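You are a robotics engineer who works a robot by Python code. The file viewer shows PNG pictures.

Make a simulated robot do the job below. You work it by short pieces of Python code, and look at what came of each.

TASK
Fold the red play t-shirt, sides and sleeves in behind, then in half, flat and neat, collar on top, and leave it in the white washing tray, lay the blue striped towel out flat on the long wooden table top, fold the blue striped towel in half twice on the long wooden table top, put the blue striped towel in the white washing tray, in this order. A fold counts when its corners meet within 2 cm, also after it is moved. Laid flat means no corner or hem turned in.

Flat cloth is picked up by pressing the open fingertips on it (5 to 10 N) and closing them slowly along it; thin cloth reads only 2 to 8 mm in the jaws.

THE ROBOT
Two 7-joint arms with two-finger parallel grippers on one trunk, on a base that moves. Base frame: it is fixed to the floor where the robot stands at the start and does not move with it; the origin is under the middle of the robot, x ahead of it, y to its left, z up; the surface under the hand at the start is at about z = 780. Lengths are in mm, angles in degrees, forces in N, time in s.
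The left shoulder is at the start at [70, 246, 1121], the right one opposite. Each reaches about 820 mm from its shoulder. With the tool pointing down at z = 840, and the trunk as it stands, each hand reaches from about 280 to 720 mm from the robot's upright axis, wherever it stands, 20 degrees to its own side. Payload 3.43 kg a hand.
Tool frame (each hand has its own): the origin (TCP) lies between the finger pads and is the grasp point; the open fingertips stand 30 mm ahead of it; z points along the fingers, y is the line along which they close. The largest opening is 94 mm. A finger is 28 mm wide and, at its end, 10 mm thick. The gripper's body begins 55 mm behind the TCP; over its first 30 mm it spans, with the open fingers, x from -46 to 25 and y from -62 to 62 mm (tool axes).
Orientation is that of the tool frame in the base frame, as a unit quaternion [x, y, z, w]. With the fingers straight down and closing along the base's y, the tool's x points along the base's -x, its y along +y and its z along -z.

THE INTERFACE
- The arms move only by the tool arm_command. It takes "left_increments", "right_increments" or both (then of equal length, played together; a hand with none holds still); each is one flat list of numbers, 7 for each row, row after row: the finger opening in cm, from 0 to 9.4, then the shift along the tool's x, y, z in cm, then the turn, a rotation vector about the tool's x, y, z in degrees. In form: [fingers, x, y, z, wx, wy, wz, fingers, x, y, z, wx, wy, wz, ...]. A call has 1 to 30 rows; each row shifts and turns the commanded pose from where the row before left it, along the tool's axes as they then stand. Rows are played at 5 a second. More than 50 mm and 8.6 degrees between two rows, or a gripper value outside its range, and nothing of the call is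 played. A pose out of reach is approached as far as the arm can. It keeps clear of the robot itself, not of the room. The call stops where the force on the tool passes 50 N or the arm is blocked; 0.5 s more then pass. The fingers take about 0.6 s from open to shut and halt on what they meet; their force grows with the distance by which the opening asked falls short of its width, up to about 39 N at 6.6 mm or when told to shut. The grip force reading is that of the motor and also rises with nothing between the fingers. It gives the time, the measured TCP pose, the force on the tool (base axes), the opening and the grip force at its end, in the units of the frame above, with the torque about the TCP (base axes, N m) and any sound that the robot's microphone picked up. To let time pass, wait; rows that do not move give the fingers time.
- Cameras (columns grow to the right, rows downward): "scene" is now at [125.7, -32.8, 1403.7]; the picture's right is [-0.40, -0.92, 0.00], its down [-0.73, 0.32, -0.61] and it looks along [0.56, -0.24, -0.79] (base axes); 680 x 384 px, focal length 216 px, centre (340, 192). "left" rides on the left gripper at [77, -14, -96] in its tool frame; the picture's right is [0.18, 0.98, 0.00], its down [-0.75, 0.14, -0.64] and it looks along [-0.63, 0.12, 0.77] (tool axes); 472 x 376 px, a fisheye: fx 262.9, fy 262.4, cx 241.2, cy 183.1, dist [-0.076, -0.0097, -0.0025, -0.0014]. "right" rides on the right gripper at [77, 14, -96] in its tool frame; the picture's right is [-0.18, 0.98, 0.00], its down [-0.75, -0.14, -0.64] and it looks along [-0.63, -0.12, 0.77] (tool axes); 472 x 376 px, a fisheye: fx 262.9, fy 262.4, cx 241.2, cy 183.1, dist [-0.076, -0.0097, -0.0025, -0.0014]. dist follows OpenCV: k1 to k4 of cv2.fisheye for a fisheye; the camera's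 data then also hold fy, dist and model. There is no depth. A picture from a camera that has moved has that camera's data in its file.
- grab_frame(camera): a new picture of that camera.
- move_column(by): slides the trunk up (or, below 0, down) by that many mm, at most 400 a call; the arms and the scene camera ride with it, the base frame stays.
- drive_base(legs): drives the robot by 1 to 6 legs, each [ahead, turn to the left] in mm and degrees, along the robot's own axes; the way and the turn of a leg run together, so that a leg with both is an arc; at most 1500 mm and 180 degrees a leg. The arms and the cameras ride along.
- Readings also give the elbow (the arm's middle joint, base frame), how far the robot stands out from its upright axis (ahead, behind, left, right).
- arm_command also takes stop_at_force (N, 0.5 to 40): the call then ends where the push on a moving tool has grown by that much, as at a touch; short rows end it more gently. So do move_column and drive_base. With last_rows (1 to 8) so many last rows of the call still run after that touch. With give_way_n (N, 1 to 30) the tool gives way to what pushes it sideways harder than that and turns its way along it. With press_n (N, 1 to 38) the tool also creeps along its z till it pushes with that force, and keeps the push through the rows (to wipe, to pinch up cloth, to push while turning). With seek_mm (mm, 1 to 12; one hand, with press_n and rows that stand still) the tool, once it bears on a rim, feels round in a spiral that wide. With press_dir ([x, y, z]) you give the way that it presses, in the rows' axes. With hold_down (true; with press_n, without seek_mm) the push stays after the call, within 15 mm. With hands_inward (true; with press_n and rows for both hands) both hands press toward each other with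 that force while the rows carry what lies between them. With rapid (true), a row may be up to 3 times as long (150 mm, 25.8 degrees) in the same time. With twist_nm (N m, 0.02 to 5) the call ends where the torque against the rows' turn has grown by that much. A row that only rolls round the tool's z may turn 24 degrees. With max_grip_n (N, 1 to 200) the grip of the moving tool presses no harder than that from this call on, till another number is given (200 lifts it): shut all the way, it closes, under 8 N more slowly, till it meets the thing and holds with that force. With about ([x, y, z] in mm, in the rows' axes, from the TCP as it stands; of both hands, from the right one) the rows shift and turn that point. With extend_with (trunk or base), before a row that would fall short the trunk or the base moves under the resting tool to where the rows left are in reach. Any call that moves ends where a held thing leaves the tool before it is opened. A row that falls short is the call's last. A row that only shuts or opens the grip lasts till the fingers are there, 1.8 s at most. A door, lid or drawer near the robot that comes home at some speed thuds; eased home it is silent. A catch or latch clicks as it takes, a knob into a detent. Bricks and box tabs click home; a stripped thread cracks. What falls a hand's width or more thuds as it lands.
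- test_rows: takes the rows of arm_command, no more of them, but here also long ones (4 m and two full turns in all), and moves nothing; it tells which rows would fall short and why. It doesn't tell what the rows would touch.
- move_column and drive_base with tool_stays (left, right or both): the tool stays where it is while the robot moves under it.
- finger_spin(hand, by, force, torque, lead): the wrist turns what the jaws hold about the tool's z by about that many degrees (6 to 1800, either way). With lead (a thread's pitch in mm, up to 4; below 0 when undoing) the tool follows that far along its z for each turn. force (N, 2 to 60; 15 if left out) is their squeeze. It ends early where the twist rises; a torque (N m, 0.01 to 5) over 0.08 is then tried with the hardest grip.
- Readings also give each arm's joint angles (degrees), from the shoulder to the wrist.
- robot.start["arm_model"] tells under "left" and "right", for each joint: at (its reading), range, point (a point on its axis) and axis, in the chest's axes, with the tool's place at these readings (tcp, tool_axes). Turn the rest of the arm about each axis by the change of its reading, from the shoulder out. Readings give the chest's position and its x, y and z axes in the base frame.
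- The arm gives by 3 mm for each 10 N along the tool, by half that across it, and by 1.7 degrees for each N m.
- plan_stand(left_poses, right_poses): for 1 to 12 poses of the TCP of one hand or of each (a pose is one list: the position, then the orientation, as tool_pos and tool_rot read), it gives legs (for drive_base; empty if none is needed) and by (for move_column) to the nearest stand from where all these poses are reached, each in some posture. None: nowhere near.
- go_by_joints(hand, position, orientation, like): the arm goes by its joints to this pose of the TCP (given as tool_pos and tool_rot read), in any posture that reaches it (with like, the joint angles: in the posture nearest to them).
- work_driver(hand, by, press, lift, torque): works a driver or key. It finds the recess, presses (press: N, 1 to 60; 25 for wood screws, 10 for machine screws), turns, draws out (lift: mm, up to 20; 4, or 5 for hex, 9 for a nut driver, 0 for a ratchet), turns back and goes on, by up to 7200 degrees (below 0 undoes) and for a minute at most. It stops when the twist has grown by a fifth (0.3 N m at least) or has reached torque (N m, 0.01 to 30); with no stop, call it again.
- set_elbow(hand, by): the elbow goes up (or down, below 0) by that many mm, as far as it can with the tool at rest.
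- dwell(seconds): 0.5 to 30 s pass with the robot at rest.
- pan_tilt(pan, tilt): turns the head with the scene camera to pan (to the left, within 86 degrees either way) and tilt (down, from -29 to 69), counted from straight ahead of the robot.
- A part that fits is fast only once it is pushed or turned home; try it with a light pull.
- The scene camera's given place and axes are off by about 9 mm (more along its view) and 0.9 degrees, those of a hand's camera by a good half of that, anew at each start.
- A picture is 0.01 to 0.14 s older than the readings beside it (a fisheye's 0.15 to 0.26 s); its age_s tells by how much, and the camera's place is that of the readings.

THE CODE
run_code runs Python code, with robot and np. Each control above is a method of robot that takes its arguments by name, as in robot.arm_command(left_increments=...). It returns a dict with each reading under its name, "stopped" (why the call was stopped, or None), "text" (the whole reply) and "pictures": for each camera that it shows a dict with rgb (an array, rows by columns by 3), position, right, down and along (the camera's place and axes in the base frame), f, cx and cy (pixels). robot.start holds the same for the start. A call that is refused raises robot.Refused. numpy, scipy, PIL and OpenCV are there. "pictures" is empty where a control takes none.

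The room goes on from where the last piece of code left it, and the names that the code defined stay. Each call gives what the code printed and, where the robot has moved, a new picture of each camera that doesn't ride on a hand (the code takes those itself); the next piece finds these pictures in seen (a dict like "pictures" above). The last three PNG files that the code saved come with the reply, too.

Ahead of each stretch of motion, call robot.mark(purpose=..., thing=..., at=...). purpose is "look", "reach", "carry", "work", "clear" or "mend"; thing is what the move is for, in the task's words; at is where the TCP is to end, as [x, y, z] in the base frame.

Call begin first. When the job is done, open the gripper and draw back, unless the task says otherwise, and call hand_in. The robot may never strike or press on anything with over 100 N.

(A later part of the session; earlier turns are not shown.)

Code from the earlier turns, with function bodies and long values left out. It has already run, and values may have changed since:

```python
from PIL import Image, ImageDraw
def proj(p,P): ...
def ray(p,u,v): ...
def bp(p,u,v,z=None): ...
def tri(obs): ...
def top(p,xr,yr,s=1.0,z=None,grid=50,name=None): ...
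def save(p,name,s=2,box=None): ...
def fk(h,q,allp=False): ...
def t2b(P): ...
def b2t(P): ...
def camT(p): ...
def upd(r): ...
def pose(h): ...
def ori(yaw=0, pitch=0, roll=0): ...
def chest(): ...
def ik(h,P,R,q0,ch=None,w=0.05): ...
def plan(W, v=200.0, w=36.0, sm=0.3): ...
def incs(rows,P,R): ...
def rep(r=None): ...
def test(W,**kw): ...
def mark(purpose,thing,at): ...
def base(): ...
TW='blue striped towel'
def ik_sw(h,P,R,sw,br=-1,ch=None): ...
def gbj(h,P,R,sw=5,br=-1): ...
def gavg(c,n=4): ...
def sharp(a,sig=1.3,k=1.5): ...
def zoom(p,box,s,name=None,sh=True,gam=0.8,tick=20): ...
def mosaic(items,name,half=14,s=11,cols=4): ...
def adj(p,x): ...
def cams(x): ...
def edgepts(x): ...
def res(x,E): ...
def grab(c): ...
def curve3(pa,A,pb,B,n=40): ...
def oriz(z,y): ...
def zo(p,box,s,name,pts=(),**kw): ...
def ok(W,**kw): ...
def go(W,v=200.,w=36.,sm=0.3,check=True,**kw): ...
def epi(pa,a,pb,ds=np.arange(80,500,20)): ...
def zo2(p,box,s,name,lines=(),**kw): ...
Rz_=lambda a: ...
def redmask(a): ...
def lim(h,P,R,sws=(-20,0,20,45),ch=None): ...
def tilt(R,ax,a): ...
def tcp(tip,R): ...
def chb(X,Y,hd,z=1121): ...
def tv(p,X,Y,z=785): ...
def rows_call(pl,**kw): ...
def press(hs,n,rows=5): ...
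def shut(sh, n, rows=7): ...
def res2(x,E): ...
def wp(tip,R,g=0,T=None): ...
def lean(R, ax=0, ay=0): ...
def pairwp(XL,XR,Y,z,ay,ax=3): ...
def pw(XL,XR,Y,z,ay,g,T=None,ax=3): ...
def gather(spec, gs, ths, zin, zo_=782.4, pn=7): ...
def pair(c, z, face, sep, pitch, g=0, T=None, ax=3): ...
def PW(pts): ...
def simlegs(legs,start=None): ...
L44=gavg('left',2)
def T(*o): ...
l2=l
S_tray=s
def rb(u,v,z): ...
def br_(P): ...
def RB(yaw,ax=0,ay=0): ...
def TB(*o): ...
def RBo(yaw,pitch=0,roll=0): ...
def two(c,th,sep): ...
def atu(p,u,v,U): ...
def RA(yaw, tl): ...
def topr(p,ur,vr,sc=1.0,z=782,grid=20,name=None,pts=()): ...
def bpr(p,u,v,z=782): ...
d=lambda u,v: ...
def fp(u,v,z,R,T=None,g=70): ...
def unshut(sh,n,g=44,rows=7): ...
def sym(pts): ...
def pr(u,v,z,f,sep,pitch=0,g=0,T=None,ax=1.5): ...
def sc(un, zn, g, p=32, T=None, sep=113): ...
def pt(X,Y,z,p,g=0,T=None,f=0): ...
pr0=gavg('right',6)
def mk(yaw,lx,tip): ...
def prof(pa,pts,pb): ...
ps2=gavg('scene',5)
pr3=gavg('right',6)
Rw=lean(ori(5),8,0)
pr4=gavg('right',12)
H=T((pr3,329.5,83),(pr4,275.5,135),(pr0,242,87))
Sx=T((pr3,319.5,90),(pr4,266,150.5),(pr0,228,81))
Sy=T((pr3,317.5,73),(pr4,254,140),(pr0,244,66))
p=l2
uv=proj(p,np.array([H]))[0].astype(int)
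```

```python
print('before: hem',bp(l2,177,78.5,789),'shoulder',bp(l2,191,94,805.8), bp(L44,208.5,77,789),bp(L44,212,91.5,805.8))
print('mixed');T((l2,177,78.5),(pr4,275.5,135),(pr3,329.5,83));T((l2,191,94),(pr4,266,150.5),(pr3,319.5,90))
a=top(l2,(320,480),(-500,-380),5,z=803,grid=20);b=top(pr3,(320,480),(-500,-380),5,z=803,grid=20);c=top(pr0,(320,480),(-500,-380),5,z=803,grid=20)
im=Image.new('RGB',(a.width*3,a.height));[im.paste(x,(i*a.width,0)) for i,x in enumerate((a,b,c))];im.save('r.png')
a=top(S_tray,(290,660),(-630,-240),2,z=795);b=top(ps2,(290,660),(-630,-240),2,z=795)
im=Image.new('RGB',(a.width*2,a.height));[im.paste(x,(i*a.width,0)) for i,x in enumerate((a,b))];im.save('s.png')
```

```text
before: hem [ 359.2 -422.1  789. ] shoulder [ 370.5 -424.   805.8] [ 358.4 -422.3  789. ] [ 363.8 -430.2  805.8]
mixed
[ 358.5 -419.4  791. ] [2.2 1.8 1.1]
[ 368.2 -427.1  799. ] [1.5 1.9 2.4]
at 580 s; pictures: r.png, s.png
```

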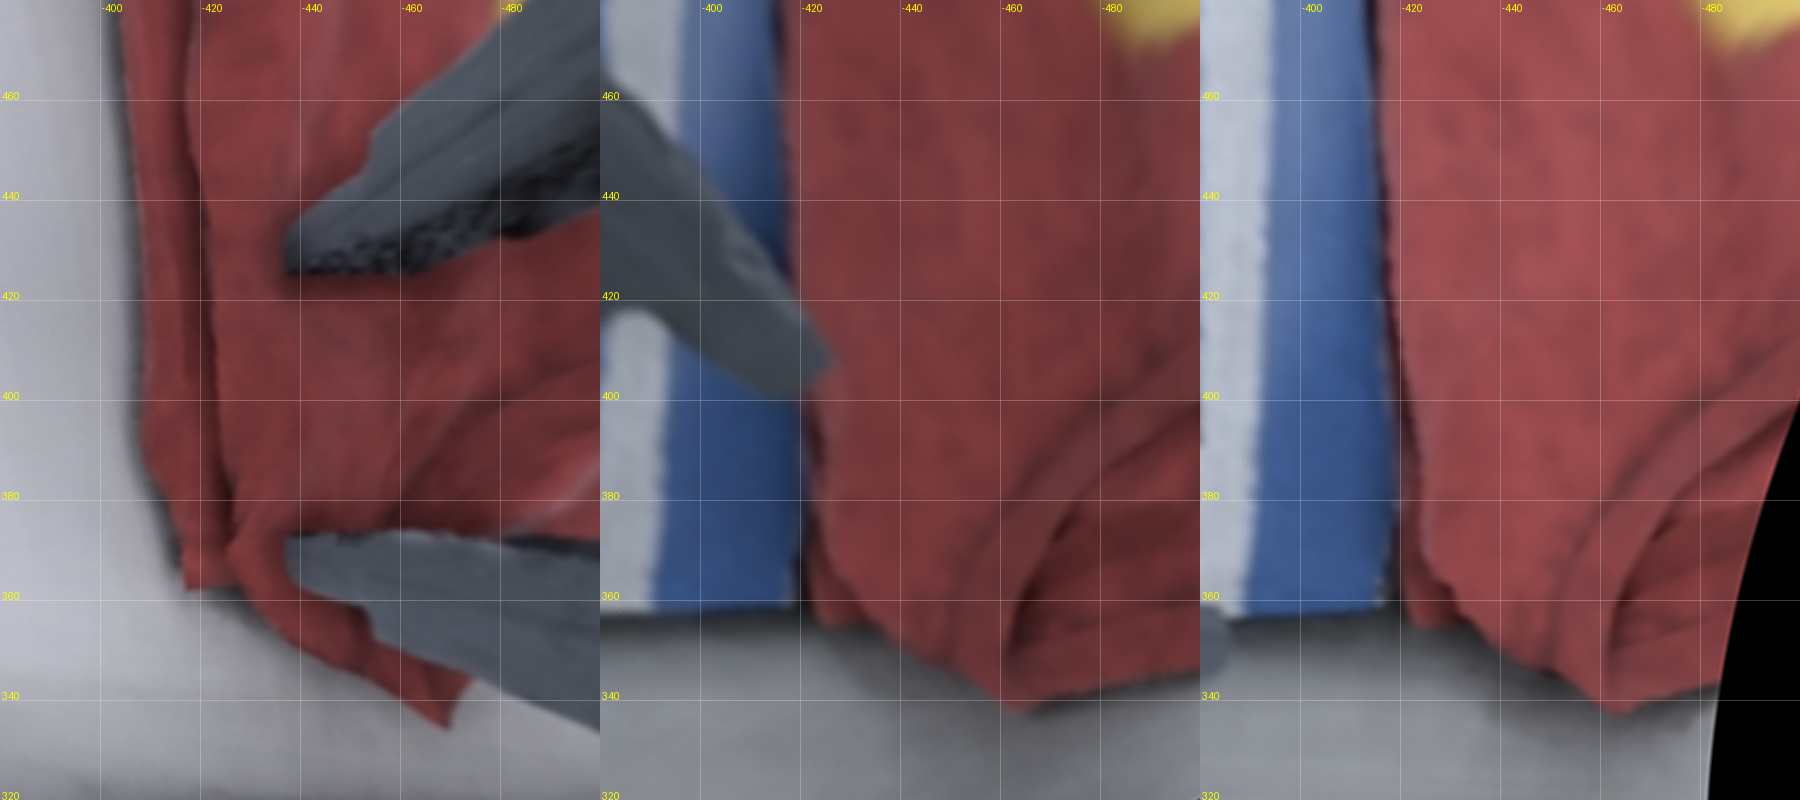

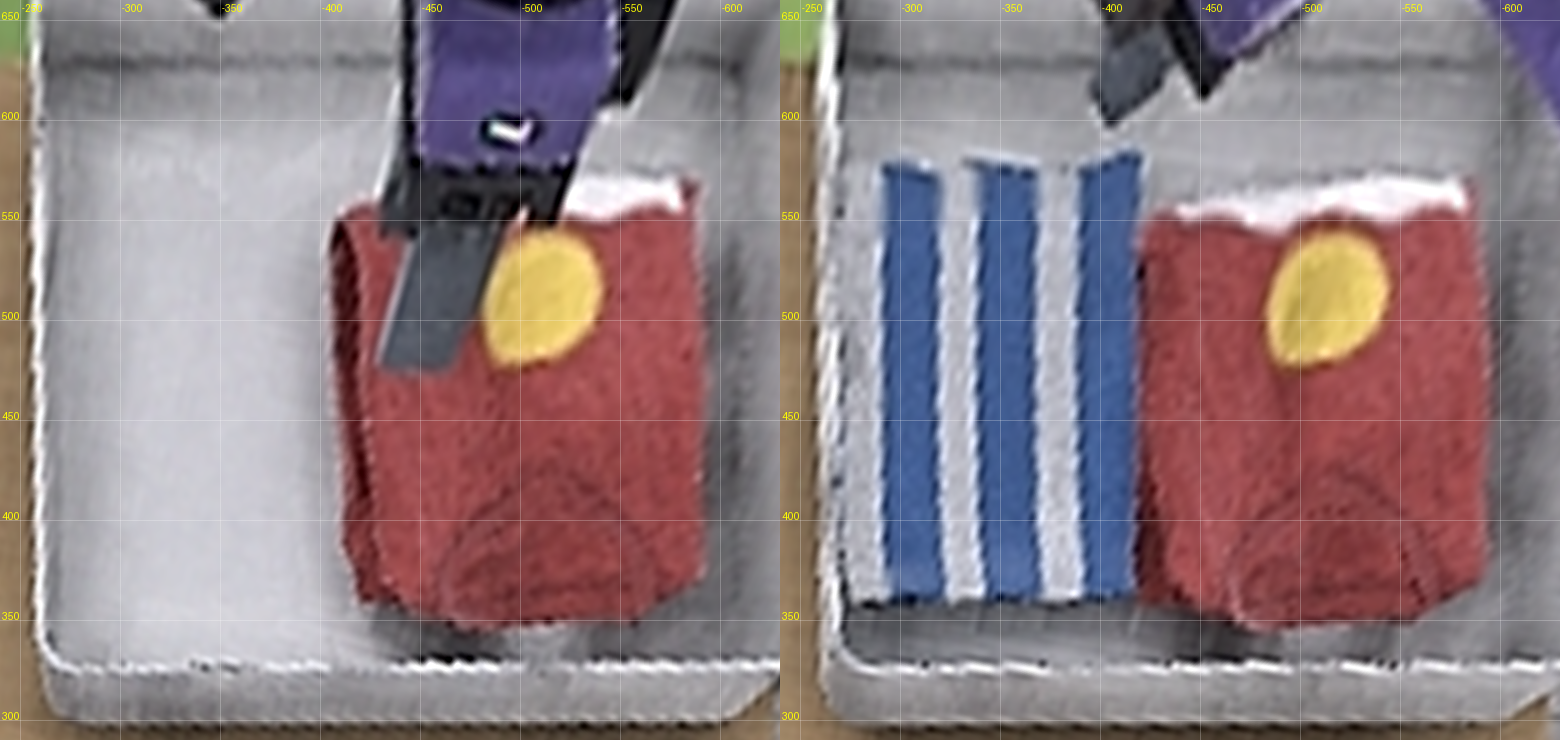

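```python
Rw=lean(ori(5),14,0)
W={'right':[wp((255,-540,935),Rw,85)]}
mark('clear',TW,tcp((255,-540,935),Rw))
r=go(W,v=160)
r=robot.dwell(seconds=1.5)
pf=gavg('scene',6);zoom(pf,(310,130,470,250),6,'s.png',tick=10)
top(pf,(290,660),(-630,-240),2.2,z=795,name='s2.png')
```

```text
left [ 323.2 -100.2  959.4] z [0.21, 0.0, -0.98] y [0.92, 0.34, 0.2] open 59.4 grip 0.1 F [ 0.6  0.5 -0.2] q [113, 62, 72, 137, -62, -101, 51] el [ 246.7  232.3 1176. ]
right [ 247.2 -539.5  964.4] z [0.24, 0.0, -0.97] y [-0.09, 1.0, -0.02] open 84.3 grip 0.1 F [ 0.9 -0.3 -0.3] q [168, 19, 2, 130, -24, -32, 10] el [ -39.7 -547.7 1382. ]
at 583 s; pictures: scene, s.png, s2.png
```

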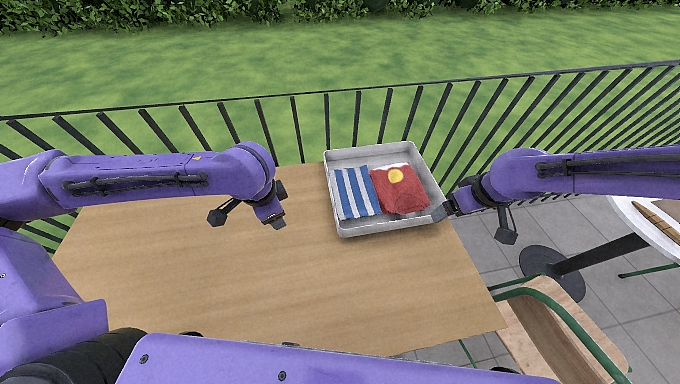

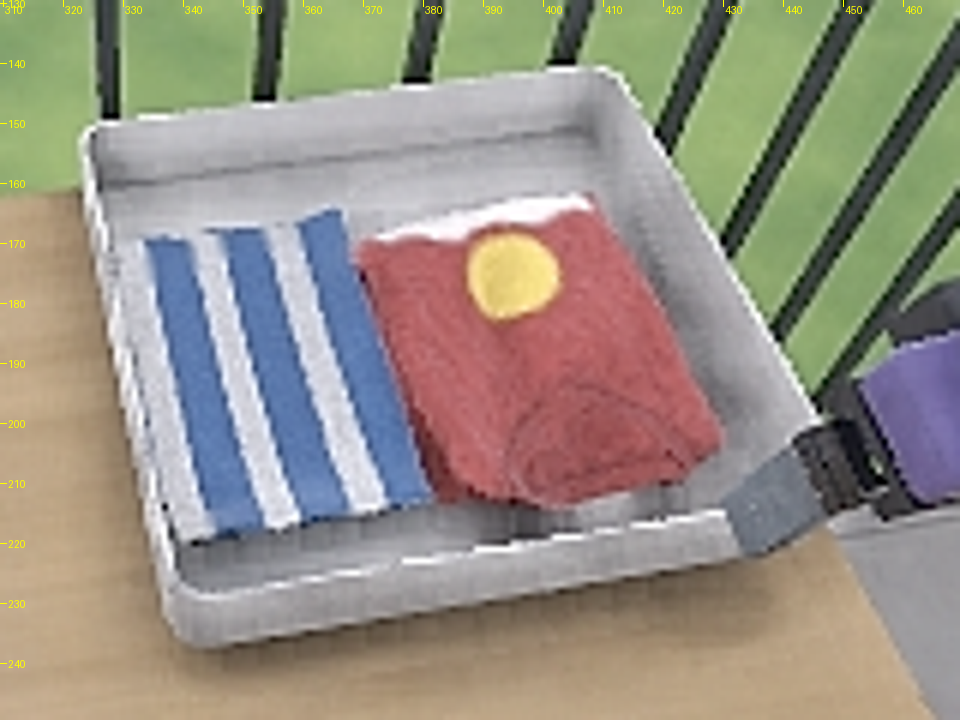

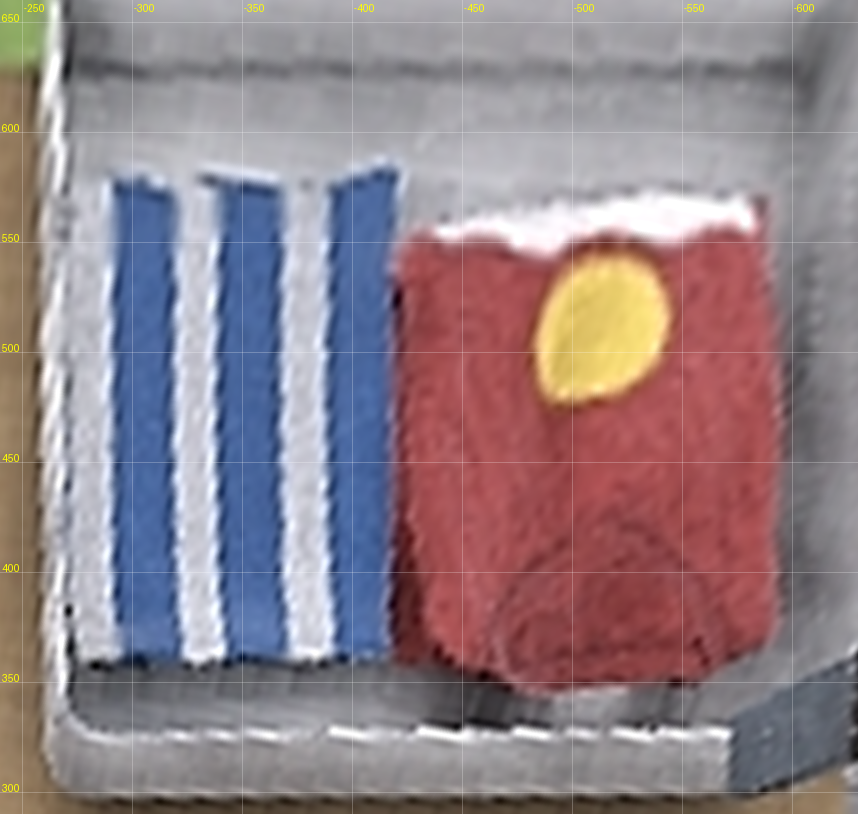

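Request:
hand_in()

```text
Handed in.
```

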